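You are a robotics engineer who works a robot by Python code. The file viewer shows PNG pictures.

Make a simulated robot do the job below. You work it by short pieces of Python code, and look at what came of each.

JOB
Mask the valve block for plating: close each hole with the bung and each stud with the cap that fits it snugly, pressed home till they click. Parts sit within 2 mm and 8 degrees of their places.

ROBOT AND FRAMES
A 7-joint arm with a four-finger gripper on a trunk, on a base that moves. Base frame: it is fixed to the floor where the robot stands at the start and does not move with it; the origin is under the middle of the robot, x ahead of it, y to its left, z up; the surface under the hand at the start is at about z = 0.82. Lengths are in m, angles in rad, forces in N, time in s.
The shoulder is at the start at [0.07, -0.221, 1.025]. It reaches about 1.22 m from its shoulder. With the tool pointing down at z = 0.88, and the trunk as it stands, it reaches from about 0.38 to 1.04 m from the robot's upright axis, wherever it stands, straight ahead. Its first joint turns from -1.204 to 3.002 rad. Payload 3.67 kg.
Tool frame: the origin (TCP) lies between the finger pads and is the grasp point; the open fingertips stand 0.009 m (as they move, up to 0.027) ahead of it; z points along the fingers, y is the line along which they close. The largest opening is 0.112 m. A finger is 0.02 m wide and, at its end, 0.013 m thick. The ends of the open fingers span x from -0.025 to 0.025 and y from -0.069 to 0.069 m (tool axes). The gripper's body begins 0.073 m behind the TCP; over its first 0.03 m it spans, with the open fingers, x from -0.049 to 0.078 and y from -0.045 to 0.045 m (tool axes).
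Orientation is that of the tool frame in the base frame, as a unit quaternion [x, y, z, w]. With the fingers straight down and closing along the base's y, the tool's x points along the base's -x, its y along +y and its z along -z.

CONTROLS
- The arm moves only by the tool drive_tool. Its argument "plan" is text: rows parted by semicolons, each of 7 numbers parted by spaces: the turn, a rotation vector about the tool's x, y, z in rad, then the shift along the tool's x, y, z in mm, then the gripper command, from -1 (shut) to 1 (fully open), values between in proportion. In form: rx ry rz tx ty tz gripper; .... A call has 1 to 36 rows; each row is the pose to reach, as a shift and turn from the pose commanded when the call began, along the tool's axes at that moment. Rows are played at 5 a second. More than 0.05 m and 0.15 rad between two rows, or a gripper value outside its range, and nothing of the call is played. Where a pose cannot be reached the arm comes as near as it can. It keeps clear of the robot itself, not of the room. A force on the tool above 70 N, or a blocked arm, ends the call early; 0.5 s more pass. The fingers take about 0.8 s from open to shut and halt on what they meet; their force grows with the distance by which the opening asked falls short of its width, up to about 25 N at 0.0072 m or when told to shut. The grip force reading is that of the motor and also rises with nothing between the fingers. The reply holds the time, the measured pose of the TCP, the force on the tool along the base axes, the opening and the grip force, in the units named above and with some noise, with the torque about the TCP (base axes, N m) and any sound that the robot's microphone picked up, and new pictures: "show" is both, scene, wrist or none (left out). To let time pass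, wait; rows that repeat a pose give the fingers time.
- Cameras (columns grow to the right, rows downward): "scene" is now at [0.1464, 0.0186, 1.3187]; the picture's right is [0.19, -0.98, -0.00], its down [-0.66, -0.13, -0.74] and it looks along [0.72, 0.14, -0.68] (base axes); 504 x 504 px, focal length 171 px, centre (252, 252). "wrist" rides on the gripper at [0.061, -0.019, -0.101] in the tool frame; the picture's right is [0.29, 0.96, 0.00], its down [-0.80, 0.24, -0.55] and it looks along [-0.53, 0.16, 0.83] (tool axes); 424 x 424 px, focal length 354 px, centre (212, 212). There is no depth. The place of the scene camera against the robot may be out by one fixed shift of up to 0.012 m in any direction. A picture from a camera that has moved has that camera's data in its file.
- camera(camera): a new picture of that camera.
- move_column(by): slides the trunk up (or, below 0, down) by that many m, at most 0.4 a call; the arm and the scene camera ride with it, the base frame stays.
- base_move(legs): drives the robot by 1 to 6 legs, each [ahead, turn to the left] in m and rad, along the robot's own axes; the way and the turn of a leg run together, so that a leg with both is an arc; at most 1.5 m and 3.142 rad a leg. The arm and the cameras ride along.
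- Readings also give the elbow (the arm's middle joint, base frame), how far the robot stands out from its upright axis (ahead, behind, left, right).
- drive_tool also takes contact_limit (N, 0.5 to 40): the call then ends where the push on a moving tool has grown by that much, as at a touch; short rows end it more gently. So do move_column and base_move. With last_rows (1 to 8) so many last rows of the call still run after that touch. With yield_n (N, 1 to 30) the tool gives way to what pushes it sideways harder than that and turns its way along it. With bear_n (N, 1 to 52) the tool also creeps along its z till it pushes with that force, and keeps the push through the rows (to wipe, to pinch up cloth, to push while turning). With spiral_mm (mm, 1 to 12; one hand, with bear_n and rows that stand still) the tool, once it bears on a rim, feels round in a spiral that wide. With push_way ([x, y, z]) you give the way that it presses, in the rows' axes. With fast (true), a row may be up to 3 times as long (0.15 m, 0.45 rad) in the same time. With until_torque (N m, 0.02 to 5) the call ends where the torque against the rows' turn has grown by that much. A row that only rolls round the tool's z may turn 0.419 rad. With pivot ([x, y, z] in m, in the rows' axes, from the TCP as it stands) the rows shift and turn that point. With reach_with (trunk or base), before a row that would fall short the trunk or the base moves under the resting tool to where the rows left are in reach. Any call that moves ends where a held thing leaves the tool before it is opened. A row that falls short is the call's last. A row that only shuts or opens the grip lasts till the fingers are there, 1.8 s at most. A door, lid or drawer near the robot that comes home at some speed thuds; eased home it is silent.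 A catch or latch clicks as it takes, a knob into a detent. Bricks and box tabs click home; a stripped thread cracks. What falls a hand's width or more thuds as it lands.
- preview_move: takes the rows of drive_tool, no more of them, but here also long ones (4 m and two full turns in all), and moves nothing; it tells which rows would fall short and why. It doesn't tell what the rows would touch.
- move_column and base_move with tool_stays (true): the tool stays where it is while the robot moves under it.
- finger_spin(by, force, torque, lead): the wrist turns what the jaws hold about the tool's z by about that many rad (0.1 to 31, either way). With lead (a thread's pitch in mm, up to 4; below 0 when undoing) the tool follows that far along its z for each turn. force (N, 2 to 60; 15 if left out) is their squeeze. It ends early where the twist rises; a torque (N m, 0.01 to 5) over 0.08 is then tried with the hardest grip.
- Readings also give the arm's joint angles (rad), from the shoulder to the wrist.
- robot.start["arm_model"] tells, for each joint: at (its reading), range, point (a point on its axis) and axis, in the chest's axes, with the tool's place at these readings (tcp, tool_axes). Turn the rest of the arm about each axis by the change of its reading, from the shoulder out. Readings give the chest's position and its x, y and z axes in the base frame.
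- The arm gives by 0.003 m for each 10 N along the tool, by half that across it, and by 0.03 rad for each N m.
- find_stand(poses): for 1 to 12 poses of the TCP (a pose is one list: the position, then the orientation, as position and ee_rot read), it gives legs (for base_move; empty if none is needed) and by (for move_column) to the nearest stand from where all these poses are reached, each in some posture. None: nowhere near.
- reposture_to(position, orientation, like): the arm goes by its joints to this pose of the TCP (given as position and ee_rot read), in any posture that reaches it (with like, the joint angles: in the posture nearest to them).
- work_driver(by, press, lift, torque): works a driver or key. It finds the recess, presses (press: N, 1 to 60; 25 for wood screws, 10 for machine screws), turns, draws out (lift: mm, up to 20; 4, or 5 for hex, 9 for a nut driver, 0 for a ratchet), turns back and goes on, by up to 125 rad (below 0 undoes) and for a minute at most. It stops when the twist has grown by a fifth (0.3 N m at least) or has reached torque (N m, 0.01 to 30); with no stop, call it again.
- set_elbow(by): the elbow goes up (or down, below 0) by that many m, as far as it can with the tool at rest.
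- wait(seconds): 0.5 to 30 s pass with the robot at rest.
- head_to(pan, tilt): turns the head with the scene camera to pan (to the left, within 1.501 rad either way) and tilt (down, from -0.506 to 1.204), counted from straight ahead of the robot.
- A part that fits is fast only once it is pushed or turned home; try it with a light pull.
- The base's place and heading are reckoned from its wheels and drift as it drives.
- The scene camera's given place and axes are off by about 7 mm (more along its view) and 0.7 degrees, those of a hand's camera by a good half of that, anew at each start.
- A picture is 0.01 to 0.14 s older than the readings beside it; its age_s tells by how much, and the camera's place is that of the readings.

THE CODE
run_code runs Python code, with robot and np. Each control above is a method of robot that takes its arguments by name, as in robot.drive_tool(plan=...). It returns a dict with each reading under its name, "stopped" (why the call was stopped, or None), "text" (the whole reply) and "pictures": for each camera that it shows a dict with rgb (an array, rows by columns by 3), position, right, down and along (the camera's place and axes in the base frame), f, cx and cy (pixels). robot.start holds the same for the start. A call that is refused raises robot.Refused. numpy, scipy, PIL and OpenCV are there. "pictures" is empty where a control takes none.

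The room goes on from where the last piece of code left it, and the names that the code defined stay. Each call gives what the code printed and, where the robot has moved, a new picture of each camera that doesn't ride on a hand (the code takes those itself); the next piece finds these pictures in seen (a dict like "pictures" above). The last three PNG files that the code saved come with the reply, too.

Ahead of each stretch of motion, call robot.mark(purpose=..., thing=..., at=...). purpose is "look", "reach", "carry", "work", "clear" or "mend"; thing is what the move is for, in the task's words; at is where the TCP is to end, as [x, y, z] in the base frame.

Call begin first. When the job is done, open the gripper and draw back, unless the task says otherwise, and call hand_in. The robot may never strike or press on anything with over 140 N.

Request:
begin()

```text
The code runs in /workdir/runs/start0.
time: 0.0
position: [0.4609, 0.3054, 1.1773]
ee_rot: [0.001, 1.0, 0.0, 0.0]
wrist_force: [0.2, 0.4, -0.2]
torque: [0.01, 0.02, 0.01]
width: 0.1119
grasp_force: 0.1
joint angles: [2.183, -0.031, 1.731, 1.58, 2.187, 1.679, -1.443]
elbow: [0.492, -0.1702, 1.3276]
trunk travel left (down, up): [-0.473, 0.367]
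robot x, y, heading: [-0.0002, 0.0003, -0.001]
stands out: [0.577, 0.28, 0.384, 0.3]
chest position: [0.0001, -0.0004, 1.0263]
chest axes: [[1.0, 0.0, -0.0002], [0.0, 1.0, 0.0001], [0.0002, -0.0001, 1.0]]
head pan, tilt: [0.192, 0.744]
at 0 s; pictures: scene
```

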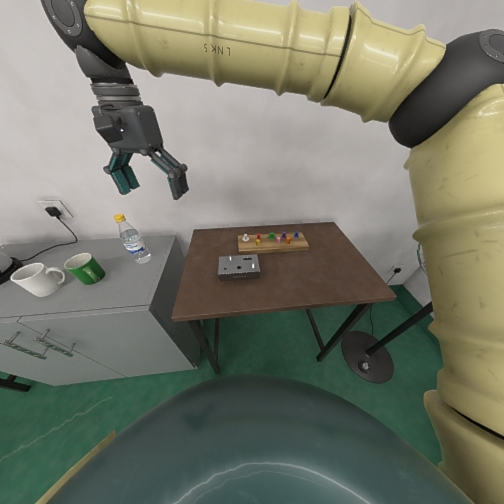

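```python
from PIL import Image
import cv2
print({k:v for k,v in robot.start.items() if k not in('pictures',)})
s=robot.camera(camera='scene'); w=robot.camera(camera='wrist')
ps=s['pictures']['scene']; pw=w['pictures']['wrist']
for p in(ps,pw): print({k:v for k,v in p.items() if k!='rgb'})
Image.fromarray(ps['rgb']).crop((190,200,340,310)).resize((1200,880),Image.LANCZOS).save('s.png')
Image.fromarray(pw['rgb']).resize((848,848),Image.LANCZOS).save('w.png')
```

```text
{'stopped': None, 'text': 'time: 0.0\nposition: [0.4609, 0.3054, 1.1773]\nee_rot: [0.001, 1.0, 0.0, 0.0]\nwrist_force: [0.2, 0.4, -0.2]\ntorque: [0.01, 0.02, 0.01]\nwidth: 0.1119\ngrasp_force: 0.1\njoint angles: [2.183, -0.031, 1.731, 1.58, 2.187, 1.679, -1.443]\nelbow: [0.492, -0.1702, 1.3276]\ntrunk travel left (down, up): [-0.473, 0.367]\nrobot x, y, heading: [-0.0002, 0.0003, -0.001]\nstands out: [0.577, 0.28, 0.384, 0.3]\nchest position: [0.0001, -0.0004, 1.0263]\nchest axes: [[1.0, 0.0, -0.0002], [0.0, 1.0, 0.0001], [0.0002, -0.0001, 1.0]]\nhead pan, tilt: [0.192, 0.744]', 'time': 0.0, 'position': [0.4609, 0.3054, 1.1773], 'ee_rot': [0.001, 1.0, 0.0, 0.0], 'wrist_force': [0.2, 0.4, -0.2], 'torque': [0.01, 0.02, 0.01], 'width': 0.1119, 'grasp_force': 0.1, 'joint angles': [2.183, -0.031, 1.731, 1.58, 2.187, 1.679, -1.443], 'elbow': [0.492, -0.1702, 1.3276], 'trunk travel left (down, up)': [-0.473, 0.367], 'robot x, y, heading': [-0.0002, 0.0003, -0.001], 'stands out': [0.577, 0.28, 0.384, 0.3], 'chest position': [0.0001, -0.0004, 1.0263], 'chest axes': [[1.0, 0.0, -0.0002], [0.0, 1.0, 0.0001], [0.0002, -0.0001, 1.0]], 'head pan, tilt': [0.192, 0.744], 'arm_model': {'at': [2.18288, -0.03142, 1.73137, 1.58005, 2.18725, 1.67848, -1.44391], 'range': [[-1.15192, 2.96706], [-0.40143, 2.56563], [-2.56563, 2.56563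], [0.03491, 2.51327], [-2.86234, 2.86234], [-2.00713, 2.00713], [-3.00197, 3.00197]], 'point': [[0.0698, -0.1361, 0.0001], [0.0698, -0.2214, 0.0001], [0.1974, -0.2165, 0.0897], [0.4909, -0.169, 0.3029], [0.5016, -0.016, 0.3405], [0.4608, 0.3059, 0.3757], [0.4609, 0.306, 0.3207]], 'axis': [[0.0, -1.0, 0.0001], [0.5747, -0.0001, -0.8183], [0.8179, 0.0315, 0.5744], [-0.5632, -0.1598, 0.8107], [-0.1248, 0.9863, 0.1077], [-0.9921, -0.1255, -0.0009], [0.0009, 0.0004, -1.0]], 'slides': [False, False, False, False, False, False, False], 'tcp': [0.461, 0.306, 0.1542], 'tool_axes': [[-1.0, 0.0011, -0.0009], [0.0011, 1.0, 0.0004], [0.0009, 0.0004, -1.0]]}}
{'position': array([0.1464, 0.0186, 1.3187]), 'right': array([ 1.910e-01, -9.816e-01, -1.000e-04]), 'down': array([-0.664 , -0.1292, -0.7365]), 'along': array([ 0.7229,  0.1408, -0.6765]), 'f': 171.3, 'cx': 252.0, 'cy': 252.0, 'age_s': 0.038}
{'position': array([0.4002, 0.286 , 1.2798]), 'right': array([-2.875e-01,  9.578e-01,  4.000e-04]), 'down': array([0.7972, 0.239 , 0.5545]), 'along': array([ 0.5309,  0.1598, -0.8322]), 'f': 354.5, 'cx': 212.0, 'cy': 212.0, 'age_s': 0.023}
at 0 s; pictures: s.png, w.png
```

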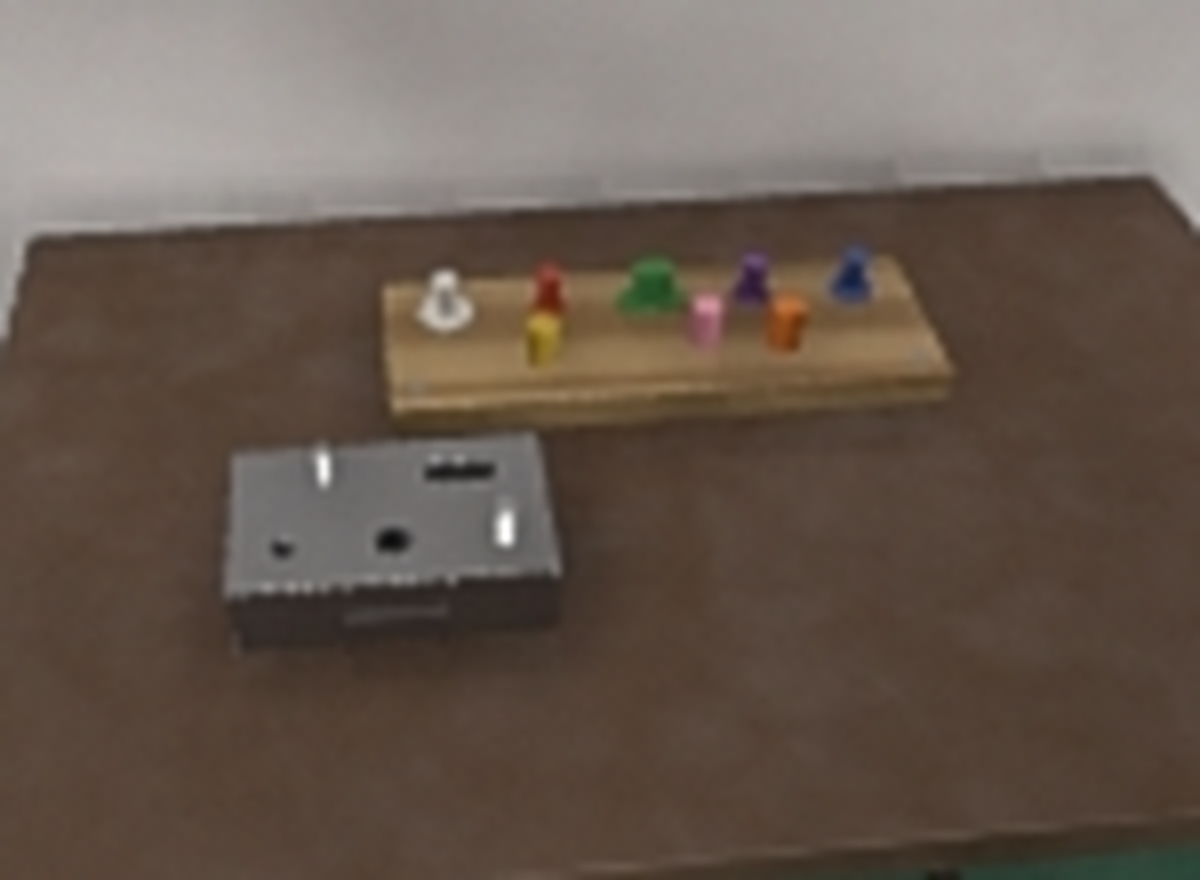

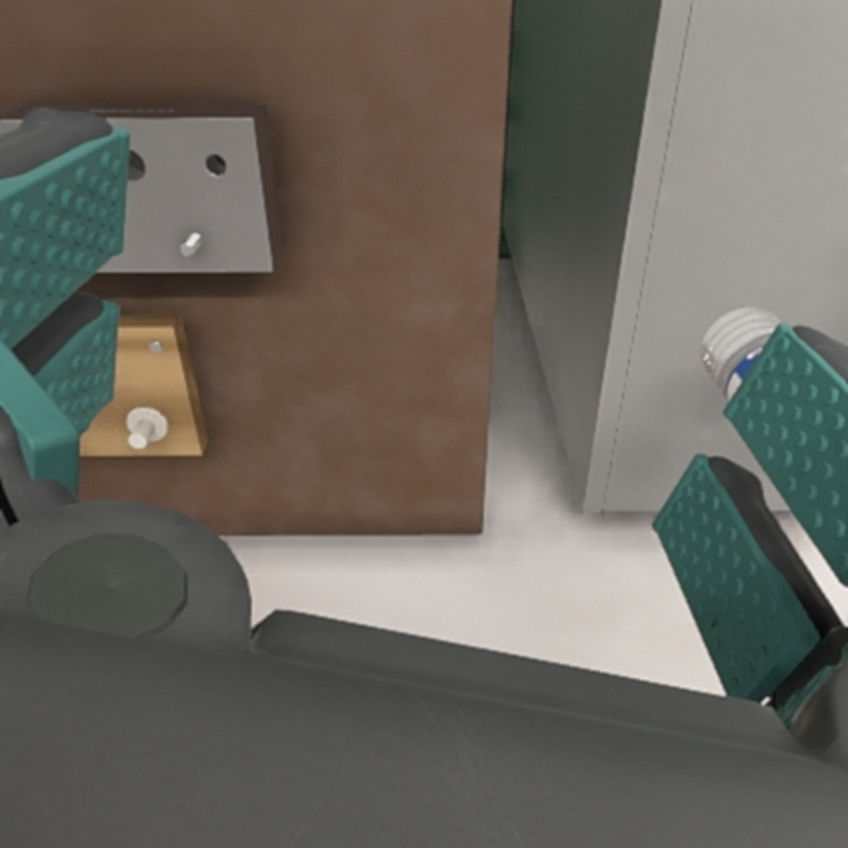

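```python
from scipy.spatial.transform import Rotation as Rot
def ray(p,u,v):
    d=p['along']+p['right']*(u-p['cx'])/p['f']+p['down']*(v-p['cy'])/p['f']
    return np.array(p['position']),d/np.linalg.norm(d)
def onz(p,u,v,z):
    o,d=ray(p,u,v); return o+d*(z-o[2])/d[2]
def tri(*obs):
    A=np.zeros((3,3));b=np.zeros(3)
    for p,u,v in obs:
        o,d=ray(p,u,v);M=np.eye(3)-np.outer(d,d);A+=M;b+=M@o
    x=np.linalg.solve(A,b)
    return x,[np.linalg.norm(np.cross(x-ray(p,u,v)[0],ray(p,u,v)[1])) for p,u,v in obs]
def proj(p,X):
    d=np.asarray(X)-p['position']; z=d@p['along']
    return np.stack([p['cx']+p['f']*(d@p['right'])/z,p['cy']+p['f']*(d@p['down'])/z],-1)
np.set_printoptions(precision=4,suppress=True)
S=lambda x,y:(ps,190+x/8,200+y/8)
W=lambda x,y:(pw,x/2,y/2)
print('smallhole',tri(S(283,549),W(216,164)))
print('corner near left',tri(S(224,596),W(254,117)))
print('corner far left',tri(S(233,455),W(273,271)))
print('white top',tri(S(445,274),W(137,440)))
print('board far left',tri(S(384,286),W(202,456)))
print('table far left',tri(S(30,240),W(482,533)))
for n,(x,y),z in [('bighole',(393,540),.86),('slot',(460,470),.86),('stud1',(323,483),.86),('stud2',(505,545),.86),('nr',(561,572),.86),('fr',(536,434),.86),('white',(445,315),.84),('red',(548,305),.84),('green',(652,298),.84),('purple',(752,295),.84),('blue',(852,290),.84),('yellow',(542,357),.84),('pink',(706,340),.84),('orange',(785,342),.84)]:
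    print(n,onz(*S(x,y),z))
for uv in [(172,318),(395,298),(335,222),(193,230)]: print(onz(ps,*uv,.82))
Image.fromarray(ps['rgb']).crop((70,70,230,230)).resize((960,960),Image.LANCZOS).save('s.png')
```

```text
smallhole (array([0.5373, 0.1966, 0.8494]), [np.float64(0.0036566403448053055), np.float64(0.003656640344805344)])
corner near left (array([0.5052, 0.2138, 0.85  ]), [np.float64(0.003847386895909434), np.float64(0.003847386895909502)])
corner far left (array([0.594 , 0.2402, 0.8472]), [np.float64(0.0034159982788445876), np.float64(0.0034159982788446596)])
white top (array([0.7506, 0.1677, 0.8527]), [np.float64(0.0034947201278666636), np.float64(0.0034947201278666515)])
board far left (array([0.7767, 0.211 , 0.82  ]), [np.float64(0.0021541448424954772), np.float64(0.0021541448424955765)])
table far left (array([0.8141, 0.4635, 0.793 ]), [np.float64(0.0033440635945574055), np.float64(0.0033440635945573972)])
bighole [0.5467 0.1438 0.86  ]
slot [0.5961 0.1236 0.86  ]
stud1 [0.5754 0.185  0.86  ]
stud2 [0.5533 0.0938 0.86  ]
nr [0.5424 0.0666 0.86  ]
fr [0.6275 0.0924 0.86  ]
white [0.7347 0.1624 0.84  ]
red [0.7548 0.1071 0.84  ]
green [0.7725 0.05   0.84  ]
purple [ 0.7861 -0.0058  0.84  ]
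blue [ 0.8018 -0.0619  0.84  ]
yellow [0.7091 0.1028 0.84  ]
pink [0.7406 0.0168 0.84  ]
orange [ 0.7471 -0.0259  0.84  ]
[0.3426 0.304  0.82  ]
[ 0.548  -0.3883  0.82  ]
[ 0.995  -0.2657  0.82  ]
[0.7827 0.4433 0.82  ]
at 0 s; pictures: s.png
```

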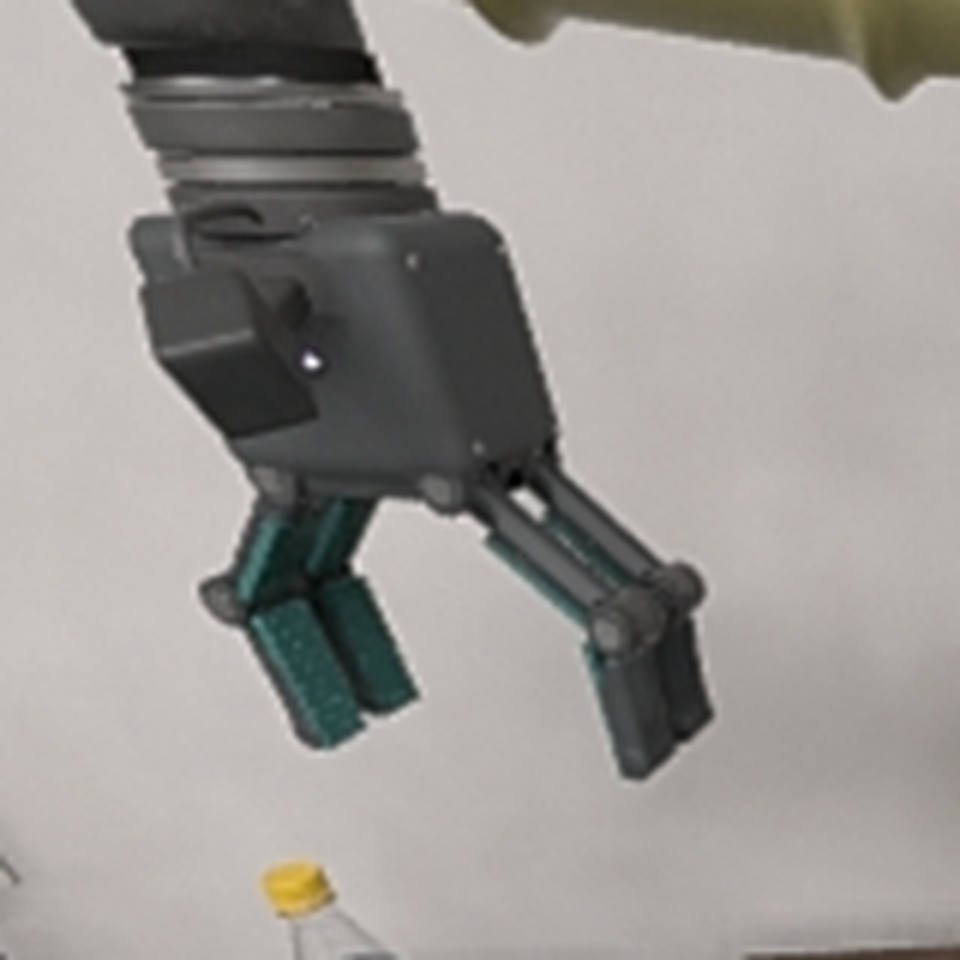

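```python
R0=Rot.from_quat(w['ee_rot']) if 'ee_rot' in w else Rot.from_quat(robot.start['ee_rot'])
P0=np.array(robot.start['position'])
print(w['text'])
def toolray(p,u,v,P,R):
    o,d=ray(p,u,v); return R.inv().apply(o-P),R.inv().apply(d)
for (x,y),yy in [((129,133),-.056),((122,250),-.056),((119,305),-.056),((112,398),-.056),((783,324),.056),((724,412),.056),((698,455),.056),((653,525),.056)]:
    o,d=toolray(pw,x/2,y/2,P0,R0); print(o+d*(yy-o[1])/d[1])
print(o)
def Rdown(yaw):
    return Rot.from_euler('z',yaw)*Rot.from_quat([0,1,0,0])
def rows_to(Pc,Rc,pts):
    out=[]
    for P,R,g in pts:
        rv=(Rc.inv()*R).as_rotvec(); t=Rc.inv().apply(np.array(P)-Pc)*1000
        out.append(' '.join('%.4f'%a for a in rv)+' '+' '.join('%.2f'%a for a in t)+' %.3f'%g)
    return '; '.join(out)
yaw=np.radians(16.7)
pv=robot.preview_move(plan=rows_to(P0,R0,[([.55,.145,.96],Rdown(yaw),1),([.76,.1,.93],Rdown(yaw),1),([.82,-.06,.86],Rdown(yaw),1),([.54,.2,.88],Rdown(yaw),1)]))
print(pv['text'])
```

```text
taken
[ 0.0255 -0.056   0.0125]
[ 0.006 -0.056  0.013]
[-0.0046 -0.056   0.0134]
[-0.0245 -0.056   0.0131]
[0.0271 0.056  0.0099]
[0.0076 0.056  0.0106]
[-0.0026  0.056   0.0102]
[-0.0218  0.056   0.0103]
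[ 0.0607 -0.0195 -0.1025]
every row is in reach
at 0 s; pictures: scene
```

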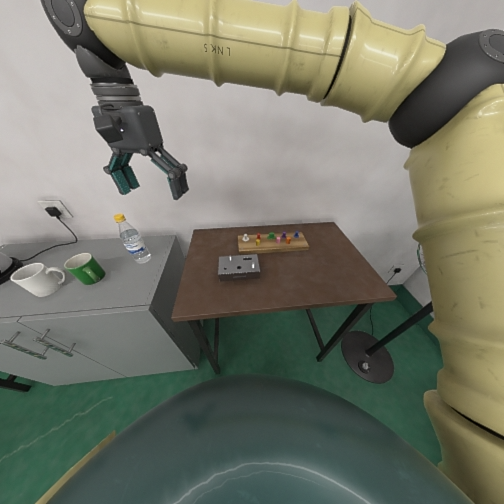

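```python
cam_t=R0.inv().apply(pw['position']-P0)
cam_ax={k:R0.inv().apply(pw[k]) for k in('right','down','along')}
def simcam(P,R):
    d={k:R.apply(v) for k,v in cam_ax.items()}; d.update(position=np.array(P)+R.apply(cam_t),f=354.5,cx=212,cy=212); return d
F=np.array([[.537,.197,.85],[.555,.146,.85],[.605,.126,.85],[.585,.188,.87],[.562,.095,.87]])
for P in ([.56,.125,.93],[.55,.12,.92],[.57,.13,.92],[.57,.125,.93]):
    print(P,proj(simcam(P,Rdown(yaw)),F).round().tolist())
B=np.array([[.75,.167,.84],[.765,.11,.84],[.785,.052,.84],[.80,-.005,.84],[.815,-.062,.84],[.72,.104,.84],[.752,.017,.84],[.76,-.026,.84]])
for P in ([.72,.01,.97],[.74,.02,.98],[.7,0,.95]):
    print(P,proj(simcam(P,Rdown(yaw)),B).round().tolist())
```

```text
[0.56, 0.125, 0.93] [[344.0, 157.0], [252.0, 134.0], [173.0, 184.0], [282.0, 228.0], [157.0, 104.0]]
[0.55, 0.12, 0.92] [[343.0, 183.0], [249.0, 161.0], [170.0, 209.0], [280.0, 255.0], [154.0, 135.0]]
[0.57, 0.13, 0.92] [[357.0, 145.0], [257.0, 120.0], [172.0, 175.0], [290.0, 222.0], [155.0, 84.0]]
[0.57, 0.125, 0.93] [[357.0, 143.0], [263.0, 119.0], [182.0, 171.0], [294.0, 216.0], [168.0, 85.0]]
[0.72, 0.01, 0.97] [[353.0, 233.0], [287.0, 214.0], [212.0, 197.0], [136.0, 175.0], [54.0, 151.0], [321.0, 167.0], [196.0, 139.0], [135.0, 115.0]]
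[0.74, 0.02, 0.98] [[358.0, 203.0], [292.0, 183.0], [216.0, 165.0], [139.0, 141.0], [56.0, 116.0], [327.0, 133.0], [200.0, 103.0], [138.0, 77.0]]
[0.7, 0, 0.95] [[351.0, 270.0], [285.0, 252.0], [209.0, 236.0], [131.0, 215.0], [48.0, 193.0], [319.0, 208.0], [192.0, 181.0], [130.0, 158.0]]
at 0 s; pictures: none, as the robot has not moved
```

```python
from scipy.spatial.transform import Slerp
from scipy.interpolate import PchipInterpolator
st={'P':P0.copy(),'R':R0,'g':1.0,'r':robot.start}
LOG=[]
def upd(r):
    st['r']=r; st['P']=np.array(r['position']); st['R']=Rot.from_quat(r['ee_rot']); LOG.append(r)
def brief(r):
    skip=('joint angles','elbow','trunk travel','robot x','stands out','chest','head pan')
    print(' | '.join(l for l in r['text'].split('\n') if not l.startswith(skip)))
def G(wd): return wd/0.112*2-1
def path(way,R=None,g=None,v=0.16,rnd=0.02,gspan=(0,1),rspan=(0,1),hold=0):
    Pc,Rc=st['P'],st['R']; R=Rc if R is None else R; g0=st['g']; g=g0 if g is None else g
    Wp=np.array([Pc]+[np.array(x,float) for x in way])
    pts=[Wp[0]]
    for i in range(1,len(Wp)-1):
        a,b,c=Wp[i-1],Wp[i],Wp[i+1]; la,lc=np.linalg.norm(a-b),np.linalg.norm(c-b)
        p=b+(a-b)/la*min(rnd,la/2); q=b+(c-b)/lc*min(rnd,lc/2)
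        pts+= [(1-t)**2*p+2*t*(1-t)*b+t*t*q for t in np.linspace(0,1,12)]
    pts=np.array(pts+[Wp[-1]]); s=np.r_[0,np.cumsum(np.linalg.norm(np.diff(pts,axis=0),axis=1)+1e-9)]
    ang=(Rc.inv()*R).magnitude()
    n=int(min(36-hold,max(3,np.ceil(s[-1]/v*5*1.5),np.ceil(ang*1.5/0.12/(rspan[1]-rspan[0])))))
    sl=Slerp([0,1],Rot.concatenate([Rc,R])); out=[]
    for i in range(1,n+1):
        t=i/n; e=t*t*(3-2*t)
        P=np.array([np.interp(e*s[-1],s,pts[:,k]) for k in range(3)])
        out.append((P,sl(np.clip((e-rspan[0])/(rspan[1]-rspan[0]),0,1)),g0+(g-g0)*np.clip((e-gspan[0])/(gspan[1]-gspan[0]),0,1)))
    return out+[out[-1]]*hold
def play(pts,quiet=False,**kw):
    r=robot.drive_tool(plan=rows_to(st['P'],st['R'],pts),**kw); upd(r); st['g']=pts[-1][2]
    if not quiet: brief(r)
    return r
SH={}
def snap(name,n=6,save=True):
    ims=[robot.camera(camera='wrist')['pictures']['wrist'] for _ in range(n)]
    p=dict(ims[-1]); p['rgb']=np.mean([i['rgb'].astype(float) for i in ims],0)
    for k in('position','right','down','along'): p[k]=np.mean([i[k] for i in ims],0)
    p['P']=st['P'].copy(); p['R']=st['R']; SH[name]=p
    if save: Image.fromarray(p['rgb'].round().astype('uint8')).resize((1272,1272),Image.BICUBIC).save(name+'.png')
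    return p
robot.mark(purpose='look',thing='valve block holes and studs',at=[.558,.135,.925])
play(path([[.558,.135,.925]],Rdown(yaw),v=0.2))
p=snap('b1')
print(st['r']['joint angles'],st['r']['elbow'])
```

```text
time: 2.8 | position: [0.5595, 0.1348, 0.926] | ee_rot: [-0.144, 0.99, 0.0, 0.0] | wrist_force: [-0.5, 0.7, 0.5] | torque: [-0.03, 0.01, 0.01] | width: 0.1119 | grasp_force: 0.1 | joints allow a turn about the tool's z of: [5.411, -1.222]
[1.874, 0.309, 1.511, 1.962, 1.852, 1.494, -1.799] [0.5537, -0.3434, 1.1754]
at 3 s; pictures: scene, b1.png
```

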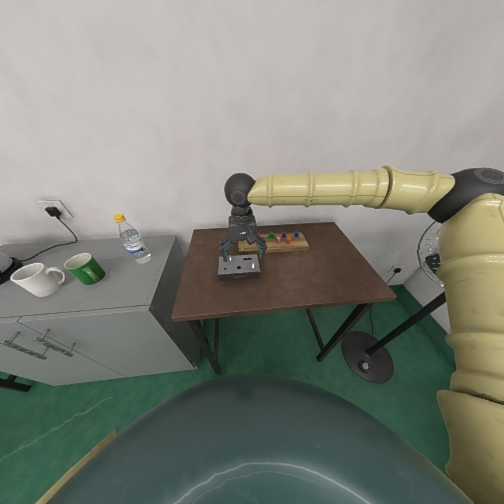

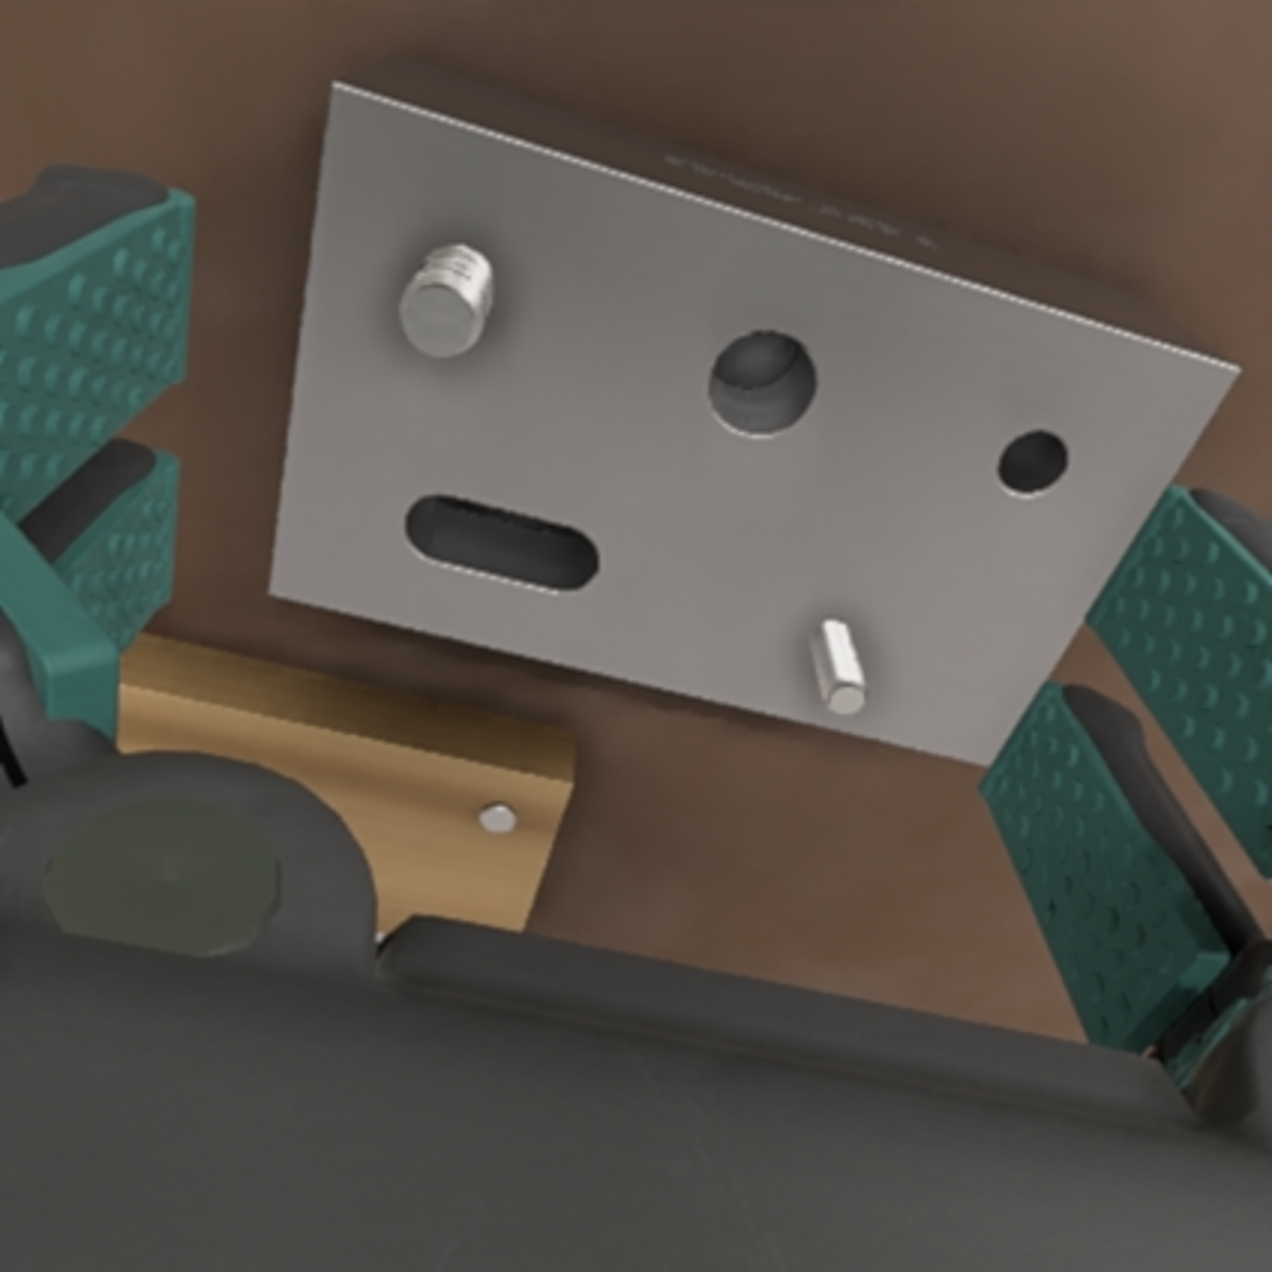

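```python
SH['w0']=dict(pw,P=P0,R=R0,rgb=pw['rgb'].astype(float))
b1=SH['b1']
T=lambda p,x,y:(p,x/3,y/3)
print('smallhole',tri(T(b1,1032.5,463),W(216,164)))
print('corner near left',tri(T(b1,1241,369),W(254,117)))
print('corner far left',tri(T(b1,993,767),W(273,271)))
print('stud1 top',tri(T(b1,846,698),W(188.5,247)))
print('screw',tri(T(b1,497,819),W(155,347)))
print('board near left',tri(T(b1,573,783),W(175,326)))
def ortho(p,z,c,half,res=0.0001,name=None,ang=0):
    n=int(2*half/res); a=(np.arange(n)+.5-n/2)*res
    U,V=np.meshgrid(a,a); ex=np.array([np.cos(ang),np.sin(ang),0]); ey=np.array([-np.sin(ang),np.cos(ang),0])
    X=np.array([c[0],c[1],z])-V[...,None]*ex-U[...,None]*ey
    uv=proj(p,X).astype('float32')-.5
    im=cv2.remap(p['rgb'].astype('float32'),uv[...,0],uv[...,1],cv2.INTER_CUBIC).clip(0,255).astype('uint8')
    if name: Image.fromarray(im).save(name)
    return im
for z in(.845,.85):
    C=[onz(*T(b1,*xy),z) for xy in[(334,82),(1241,369),(993,767),(270,593)]]
    print(z,np.array(C),[np.linalg.norm(C[i]-C[i-1]) for i in range(4)],[np.degrees(np.arctan2(*(C[i]-C[i-1])[[1,0]])) for i in range(4)])
ortho(b1,.847,(.575,.15),.1,.0002,'o.png',yaw);
```

```text
smallhole (array([0.532 , 0.2003, 0.8552]), [np.float64(0.0006053553311191816), np.float64(0.0006053553311190946)])
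corner near left (array([0.5006, 0.2172, 0.8548]), [np.float64(0.0005065969658333851), np.float64(0.0005065969658333465)])
corner far left (array([0.5866, 0.2434, 0.8555]), [np.float64(0.0007637313022931185), np.float64(0.0007637313022929289)])
stud1 top (array([0.5797, 0.1946, 0.8732]), [np.float64(0.0003988048919169485), np.float64(0.00039880489191691695)])
screw (array([0.6762, 0.1715, 0.8337]), [np.float64(0.0005328727763217232), np.float64(0.0005328727763217408)])
board near left (array([0.658 , 0.1824, 0.8304]), [np.float64(0.00011929381983147935), np.float64(0.00011929381983148384)])
0.845 [[0.5463 0.072  0.845 ]
 [0.4999 0.2237 0.845 ]
 [0.5907 0.252  0.845 ]
 [0.637  0.0996 0.845 ]] [np.float64(0.09481027629266112), np.float64(0.1585930233007593), np.float64(0.09516218278747236), np.float64(0.15924245618580204)] [np.float64(-163.09719728987378), np.float64(107.03056276837027), np.float64(17.294057293957277), np.float64(-73.09577678566562)]
0.85 [[0.5452 0.0728 0.85  ]
 [0.5    0.2202 0.85  ]
 [0.5884 0.2477 0.85  ]
 [0.6334 0.0996 0.85  ]] [np.float64(0.09219554170102685), np.float64(0.15421924990581284), np.float64(0.09253774310772958), np.float64(0.15485077234173694)] [np.float64(-163.09719728987378), np.float64(107.03056276837026), np.float64(17.294057293957287), np.float64(-73.09577678566559)]
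at 3 s; pictures: o.png
```

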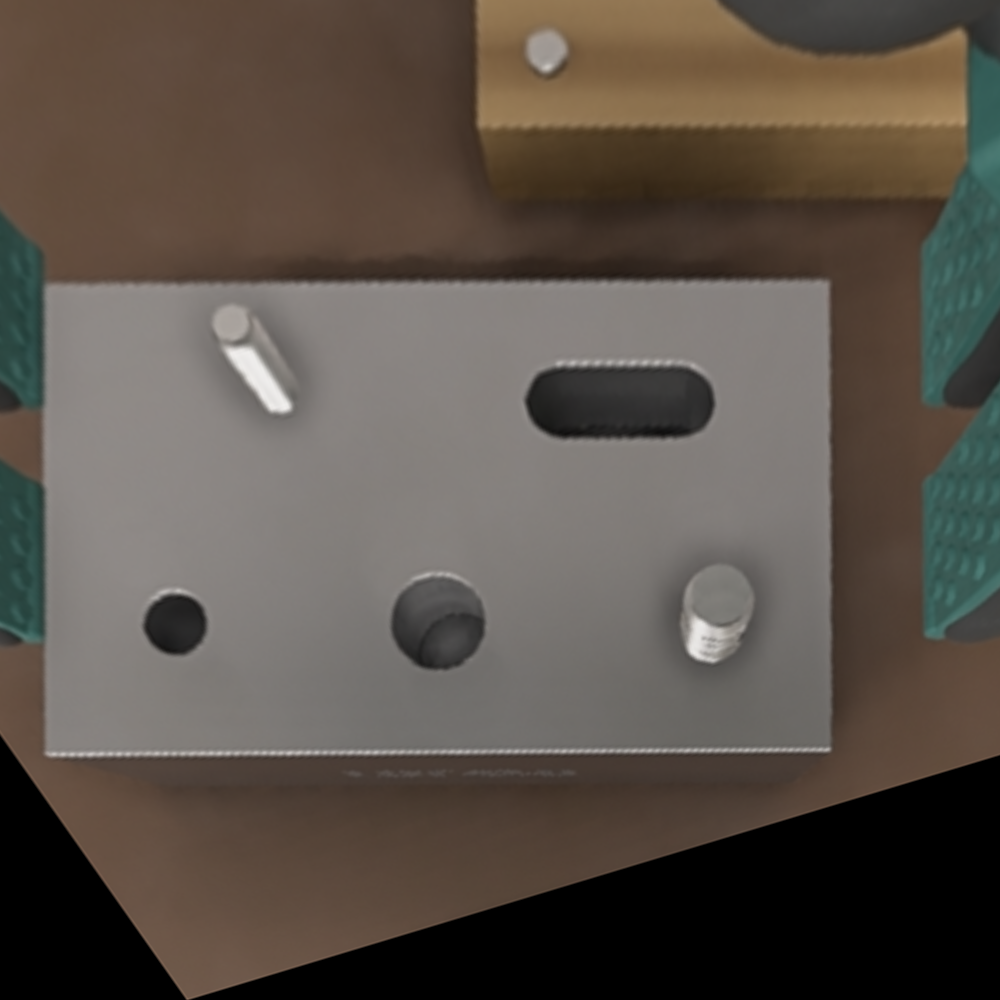

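```python
zb=.855
feat={'h12':onz(*T(b1,1032.5,463.5),zb),'h18':onz(*T(b1,762.5,383.5),zb),'slot':onz(*T(b1,502,543),zb),'s6':onz(*T(b1,846,698),.873),'s12':onz(*T(b1,441,319),.873)}
print(feat)
Image.fromarray(np.vstack([np.hstack([ortho(b1,feat[k][2],feat[k],.02,.0001,None,np.radians(17)) for k in ks]) for ks in(['h12','h18','slot'],['s6','s12','s12'])])).save('o.png')
yaw=np.radians(17)
B=np.array([onz(*S(x,y),.83) for x,y in [(445,315),(548,305),(652,298),(752,295),(852,290),(542,357),(706,340),(785,342)]])
off=onz(*W(147,426),.833)-B[0]; B+=off; print(off,B)
print(proj(simcam([.725,.035,.975],Rdown(yaw)),B).round().tolist())
robot.mark(purpose='reach',thing='green oblong bung',at=[.725,.035,.975])
play(path([[.725,.035,.975]],Rdown(yaw),v=0.2))
k1=snap('k1')
```

```text
{'h12': array([0.5315, 0.2003, 0.855 ]), 'h18': array([0.5459, 0.1521, 0.855 ]), 'slot': array([0.5963, 0.1308, 0.855 ]), 's6': array([0.5802, 0.1948, 0.873 ]), 's12': array([0.5595, 0.102 , 0.873 ])}
[0.0003 0.0057 0.003 ] [[ 0.7473  0.1711  0.833 ]
 [ 0.7678  0.1146  0.833 ]
 [ 0.7858  0.0563  0.833 ]
 [ 0.7998 -0.0006  0.833 ]
 [ 0.8158 -0.0578  0.833 ]
 [ 0.7211  0.1103  0.833 ]
 [ 0.7533  0.0224  0.833 ]
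 [ 0.76   -0.0212  0.833 ]]
[[336.0, 207.0], [266.0, 192.0], [192.0, 172.0], [117.0, 148.0], [34.0, 124.0], [302.0, 143.0], [176.0, 114.0], [115.0, 86.0]]
time: 4.9 | position: [0.7239, 0.0364, 0.9757] | ee_rot: [-0.148, 0.989, 0.0, -0.002] | wrist_force: [0.1, 0.1, -0.3] | torque: [-0.02, -0.03, 0.01] | width: 0.1119 | grasp_force: 0.1 | joints allow a turn about the tool's z of: [5.76, -0.698]
at 5 s; pictures: scene, o.png, k1.png
```

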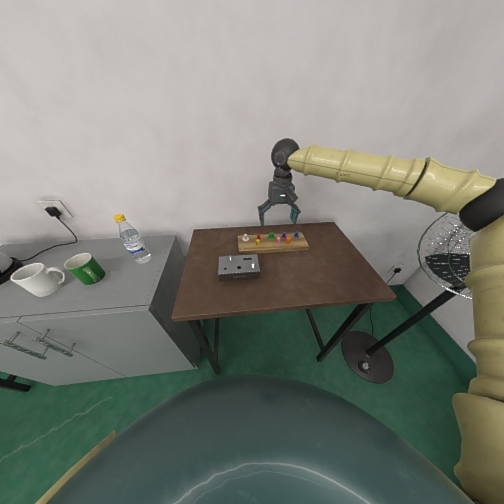

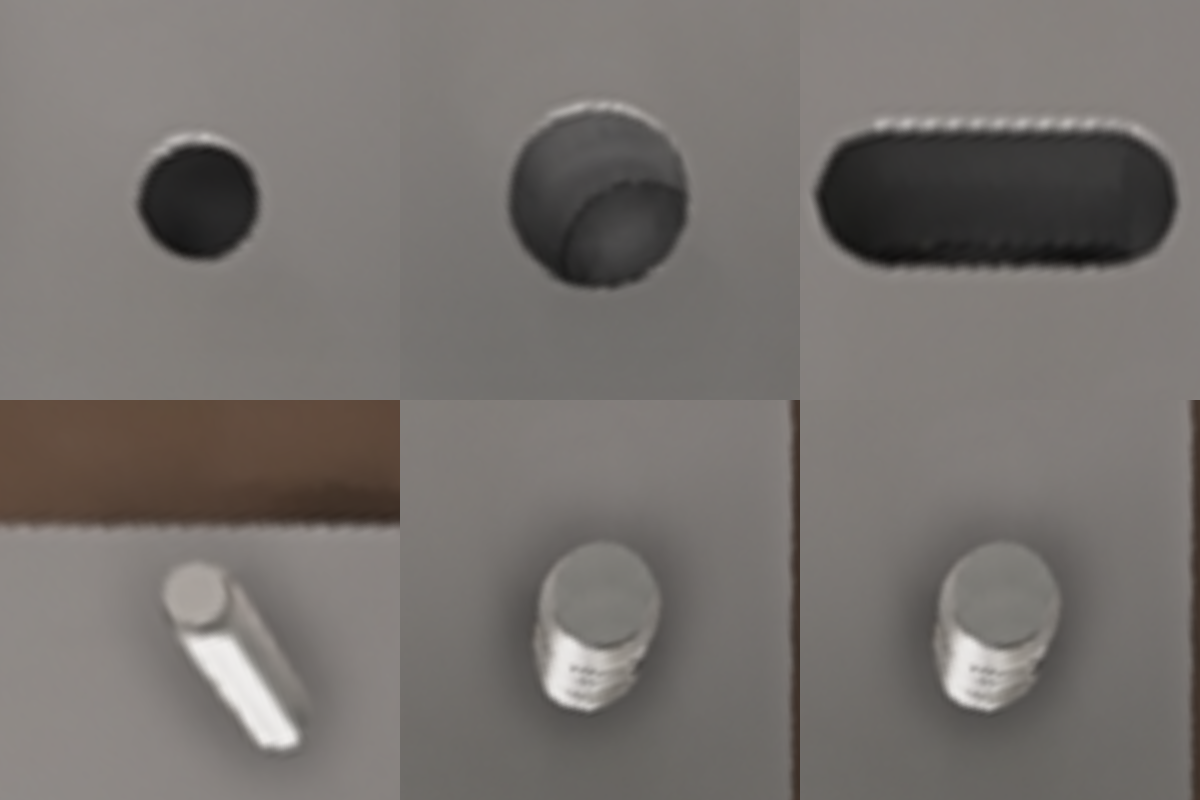

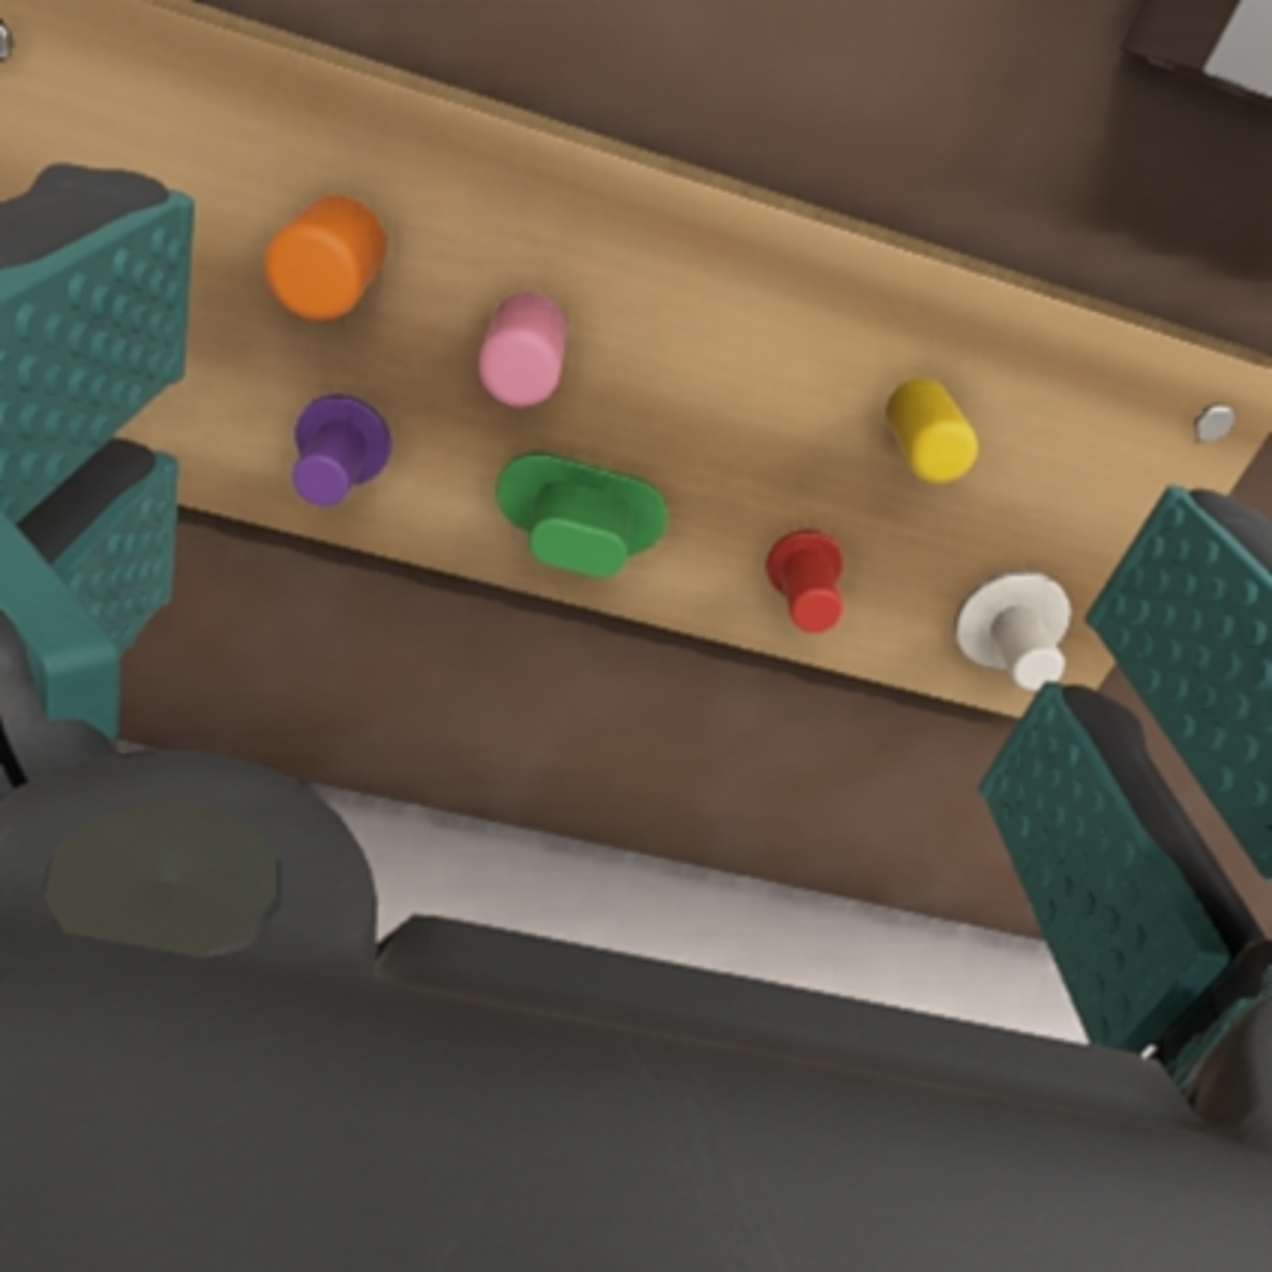

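```python
print('screw',tri(T(b1,497,819),W(155,347),T(k1,1216,424)))
print('screw',tri(T(b1,497,819),T(k1,1216,424)))
print('corner',tri(T(b1,270,593),T(k1,1205,74)))
print('white top',tri(W(137,440),T(k1,1038.5,669)))
print('white flange',tri(W(147,426),T(k1,1014,622)))
ortho(k1,.833,(.765,.06),.13,.0002,'o.png',yaw);
parts={'white':((1014,622),(1038.5,669)),'red':((805.5,565),(817,610)),'green':((581,505),(579,547)),'purple':((342,440),(320,479)),'yellow':((920,410),(945,452)),'pink':((529,333),(520,368)),'orange':((340,243),(315,272))}
Image.fromarray(np.vstack([np.hstack([ortho(k1,.833,onz(*T(k1,*parts[k][0]),.833),.025,.0001666,None,yaw) for k in ['white','red','green','purple']]),np.hstack([ortho(k1,.856,onz(*T(k1,*parts[k][1]),.856),.025,.0001666,None,yaw) for k in ['white','red','green','purple']]),np.hstack([ortho(k1,.856,onz(*T(k1,*parts[k][1]),.856),.025,.0001666,None,yaw) for k in ['yellow','pink','orange','orange']])])).save('o2.png')
for k,(a,b) in parts.items():
    A=onz(*T(k1,*a),.833 if k in('white','red','green','purple') else .831); o,d=ray(*T(k1,*b)); t=((A-o)[:2]@d[:2])/(d[:2]@d[:2]); print(k,A,o+t*d)
```

```text
screw (array([0.6742, 0.1714, 0.8359]), [np.float64(0.000650827695118433), np.float64(0.001191652027287872), np.float64(0.0007232920934841817)])
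screw (array([0.6734, 0.1708, 0.8362]), [np.float64(0.0001666760336282822), np.float64(0.00016667603362815916)])
corner (array([0.629 , 0.0997, 0.8561]), [np.float64(0.00014253053767407777), np.float64(0.00014253053767414653)])
white top (array([0.7419, 0.1714, 0.858 ]), [np.float64(0.00048241865773866993), np.float64(0.0004824186577385436)])
white flange (array([0.7423, 0.1718, 0.8372]), [np.float64(0.0015282662176057816), np.float64(0.0015282662176058334)])
white [0.7421 0.1737 0.833 ] [0.7424 0.1735 0.8549]
red [0.7598 0.1151 0.833 ] [0.76   0.115  0.8552]
green [0.7778 0.0567 0.833 ] [0.7776 0.057  0.855 ]
purple [ 0.7954 -0.0012  0.833 ] [ 0.7954 -0.0012  0.8552]
yellow [0.7113 0.1119 0.831 ] [0.7114 0.1119 0.8559]
pink [0.7479 0.0234 0.831 ] [0.7479 0.0234 0.8549]
orange [ 0.7539 -0.0217  0.831 ] [ 0.754  -0.0215  0.8544]
at 5 s; pictures: o.png, o2.png
```

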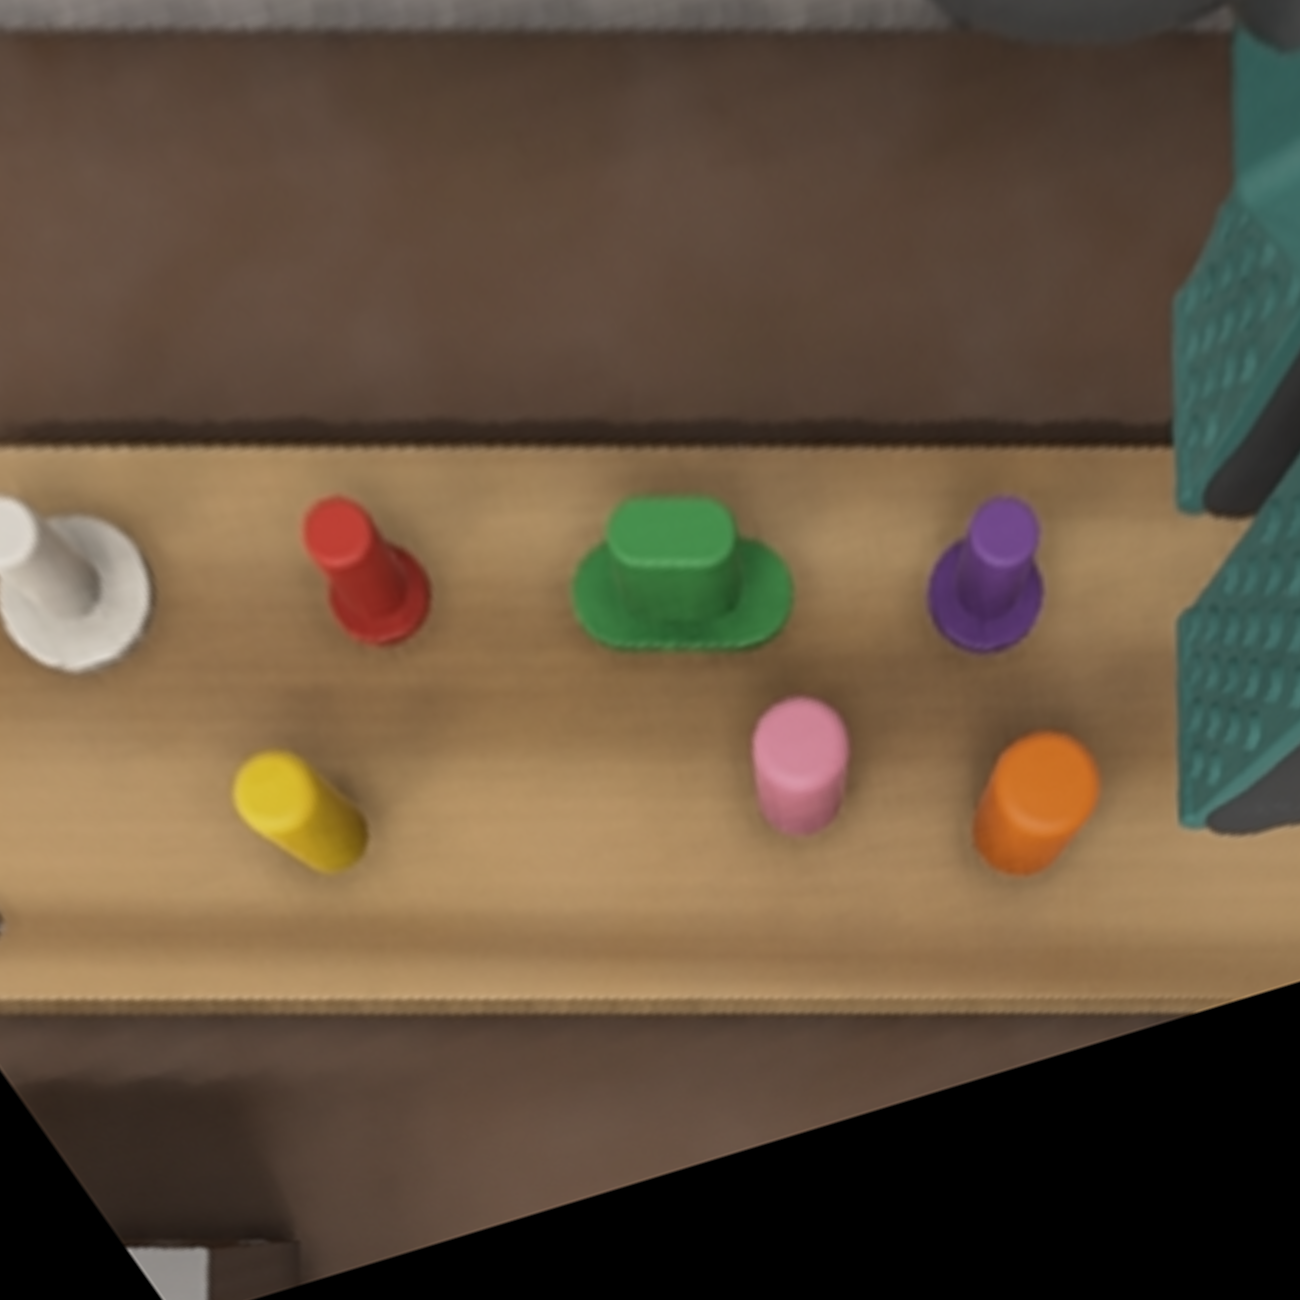

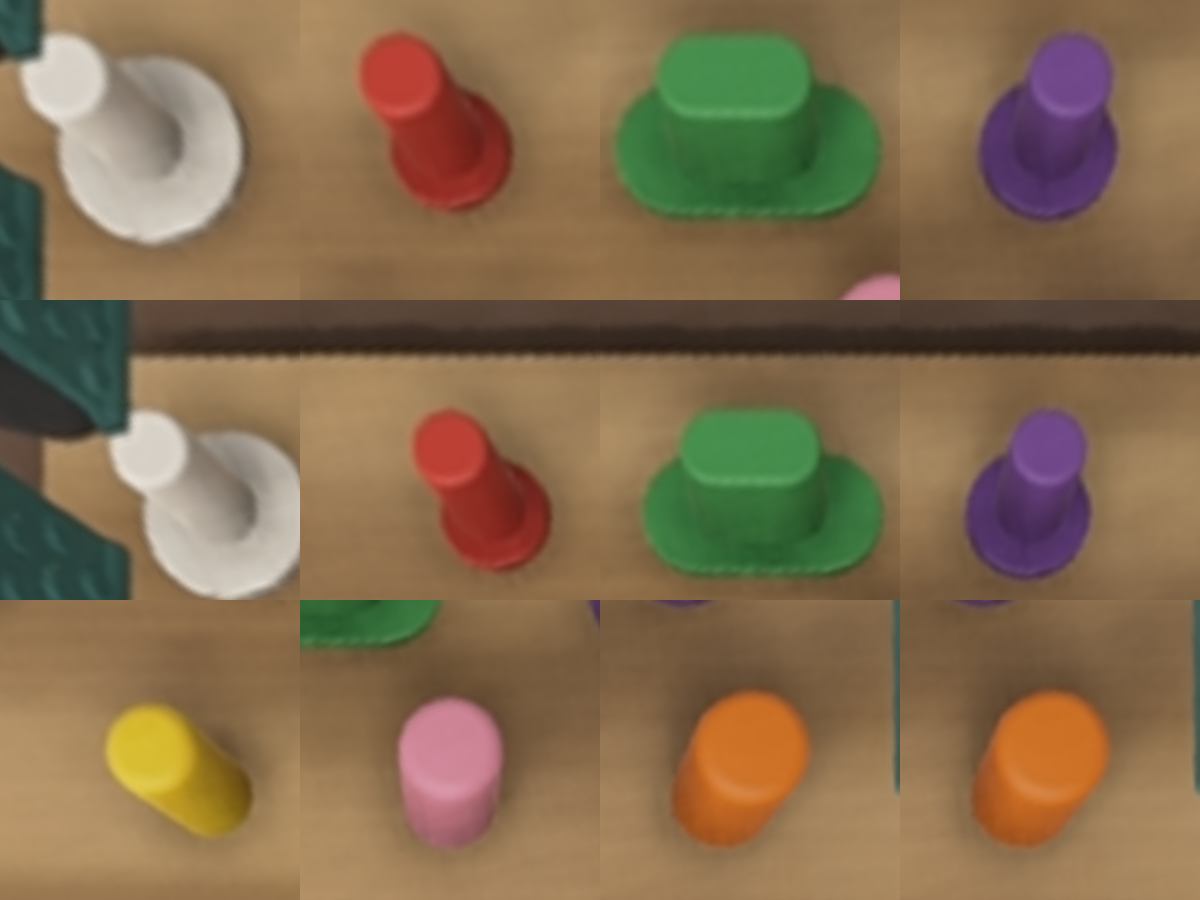

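```python
from PIL import ImageDraw
def zoom(p,cs,half=15,sc=10,cols=4,name='z.png',marks=None,gain=1):
    tiles=[]
    for i,c in enumerate(cs):
        pp=p[i] if isinstance(p,list) else p
        n=2*half*sc; a=(np.arange(n)+.5)/sc-half
        U,V=np.meshgrid(a+c[0]-.5,a+c[1]-.5)
        im=Image.fromarray((gain*cv2.remap(pp['rgb'].astype('float32'),U.astype('float32'),V.astype('float32'),cv2.INTER_CUBIC)).clip(0,255).astype('uint8'))
        d=ImageDraw.Draw(im); m=n/2
        d.line([m-6,m,m+6,m],fill='red'); d.line([m,m-6,m,m+6],fill='red'); d.text((2,2),'%.1f %.1f'%tuple(c),fill='yellow')
        tiles.append(np.array(im))
    while len(tiles)%cols: tiles.append(tiles[0]*0)
    Image.fromarray(np.vstack([np.hstack(tiles[i:i+cols]) for i in range(0,len(tiles),cols)])).save(name)
fc=np.array([(194,196),(186,378),(179,458),(172,600),(1174,485),(1086,619),(1047,682),(979,790)])/3
zoom([k1]*8+[SH['w0']]*8,list(fc)*2)
for k,p in SH.items():
    print(k,p['R'].inv().apply(p['position']-p['P']),p['R'].inv().apply(p['along']),p['R'].inv().apply(p['right']))
print([robot.camera(camera='wrist')['pictures']['wrist']['position'] for _ in range(3)])
```

```text
b1 [ 0.0625 -0.0183 -0.1003] [-0.5299  0.1617  0.8325] [ 0.2913  0.9566 -0.0005]
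w0 [ 0.0607 -0.0195 -0.1025] [-0.5306  0.1609  0.8322] [ 0.2894  0.9572 -0.0004]
k1 [ 0.0626 -0.0192 -0.1005] [-0.5301  0.1634  0.832 ] [ 0.2905  0.9569 -0.0028]
[array([ 0.6701, -0.0002,  1.0764]), array([ 0.6701, -0.0002,  1.0764]), array([ 0.6701, -0.0002,  1.0764])]
at 5 s; pictures: z.png
```

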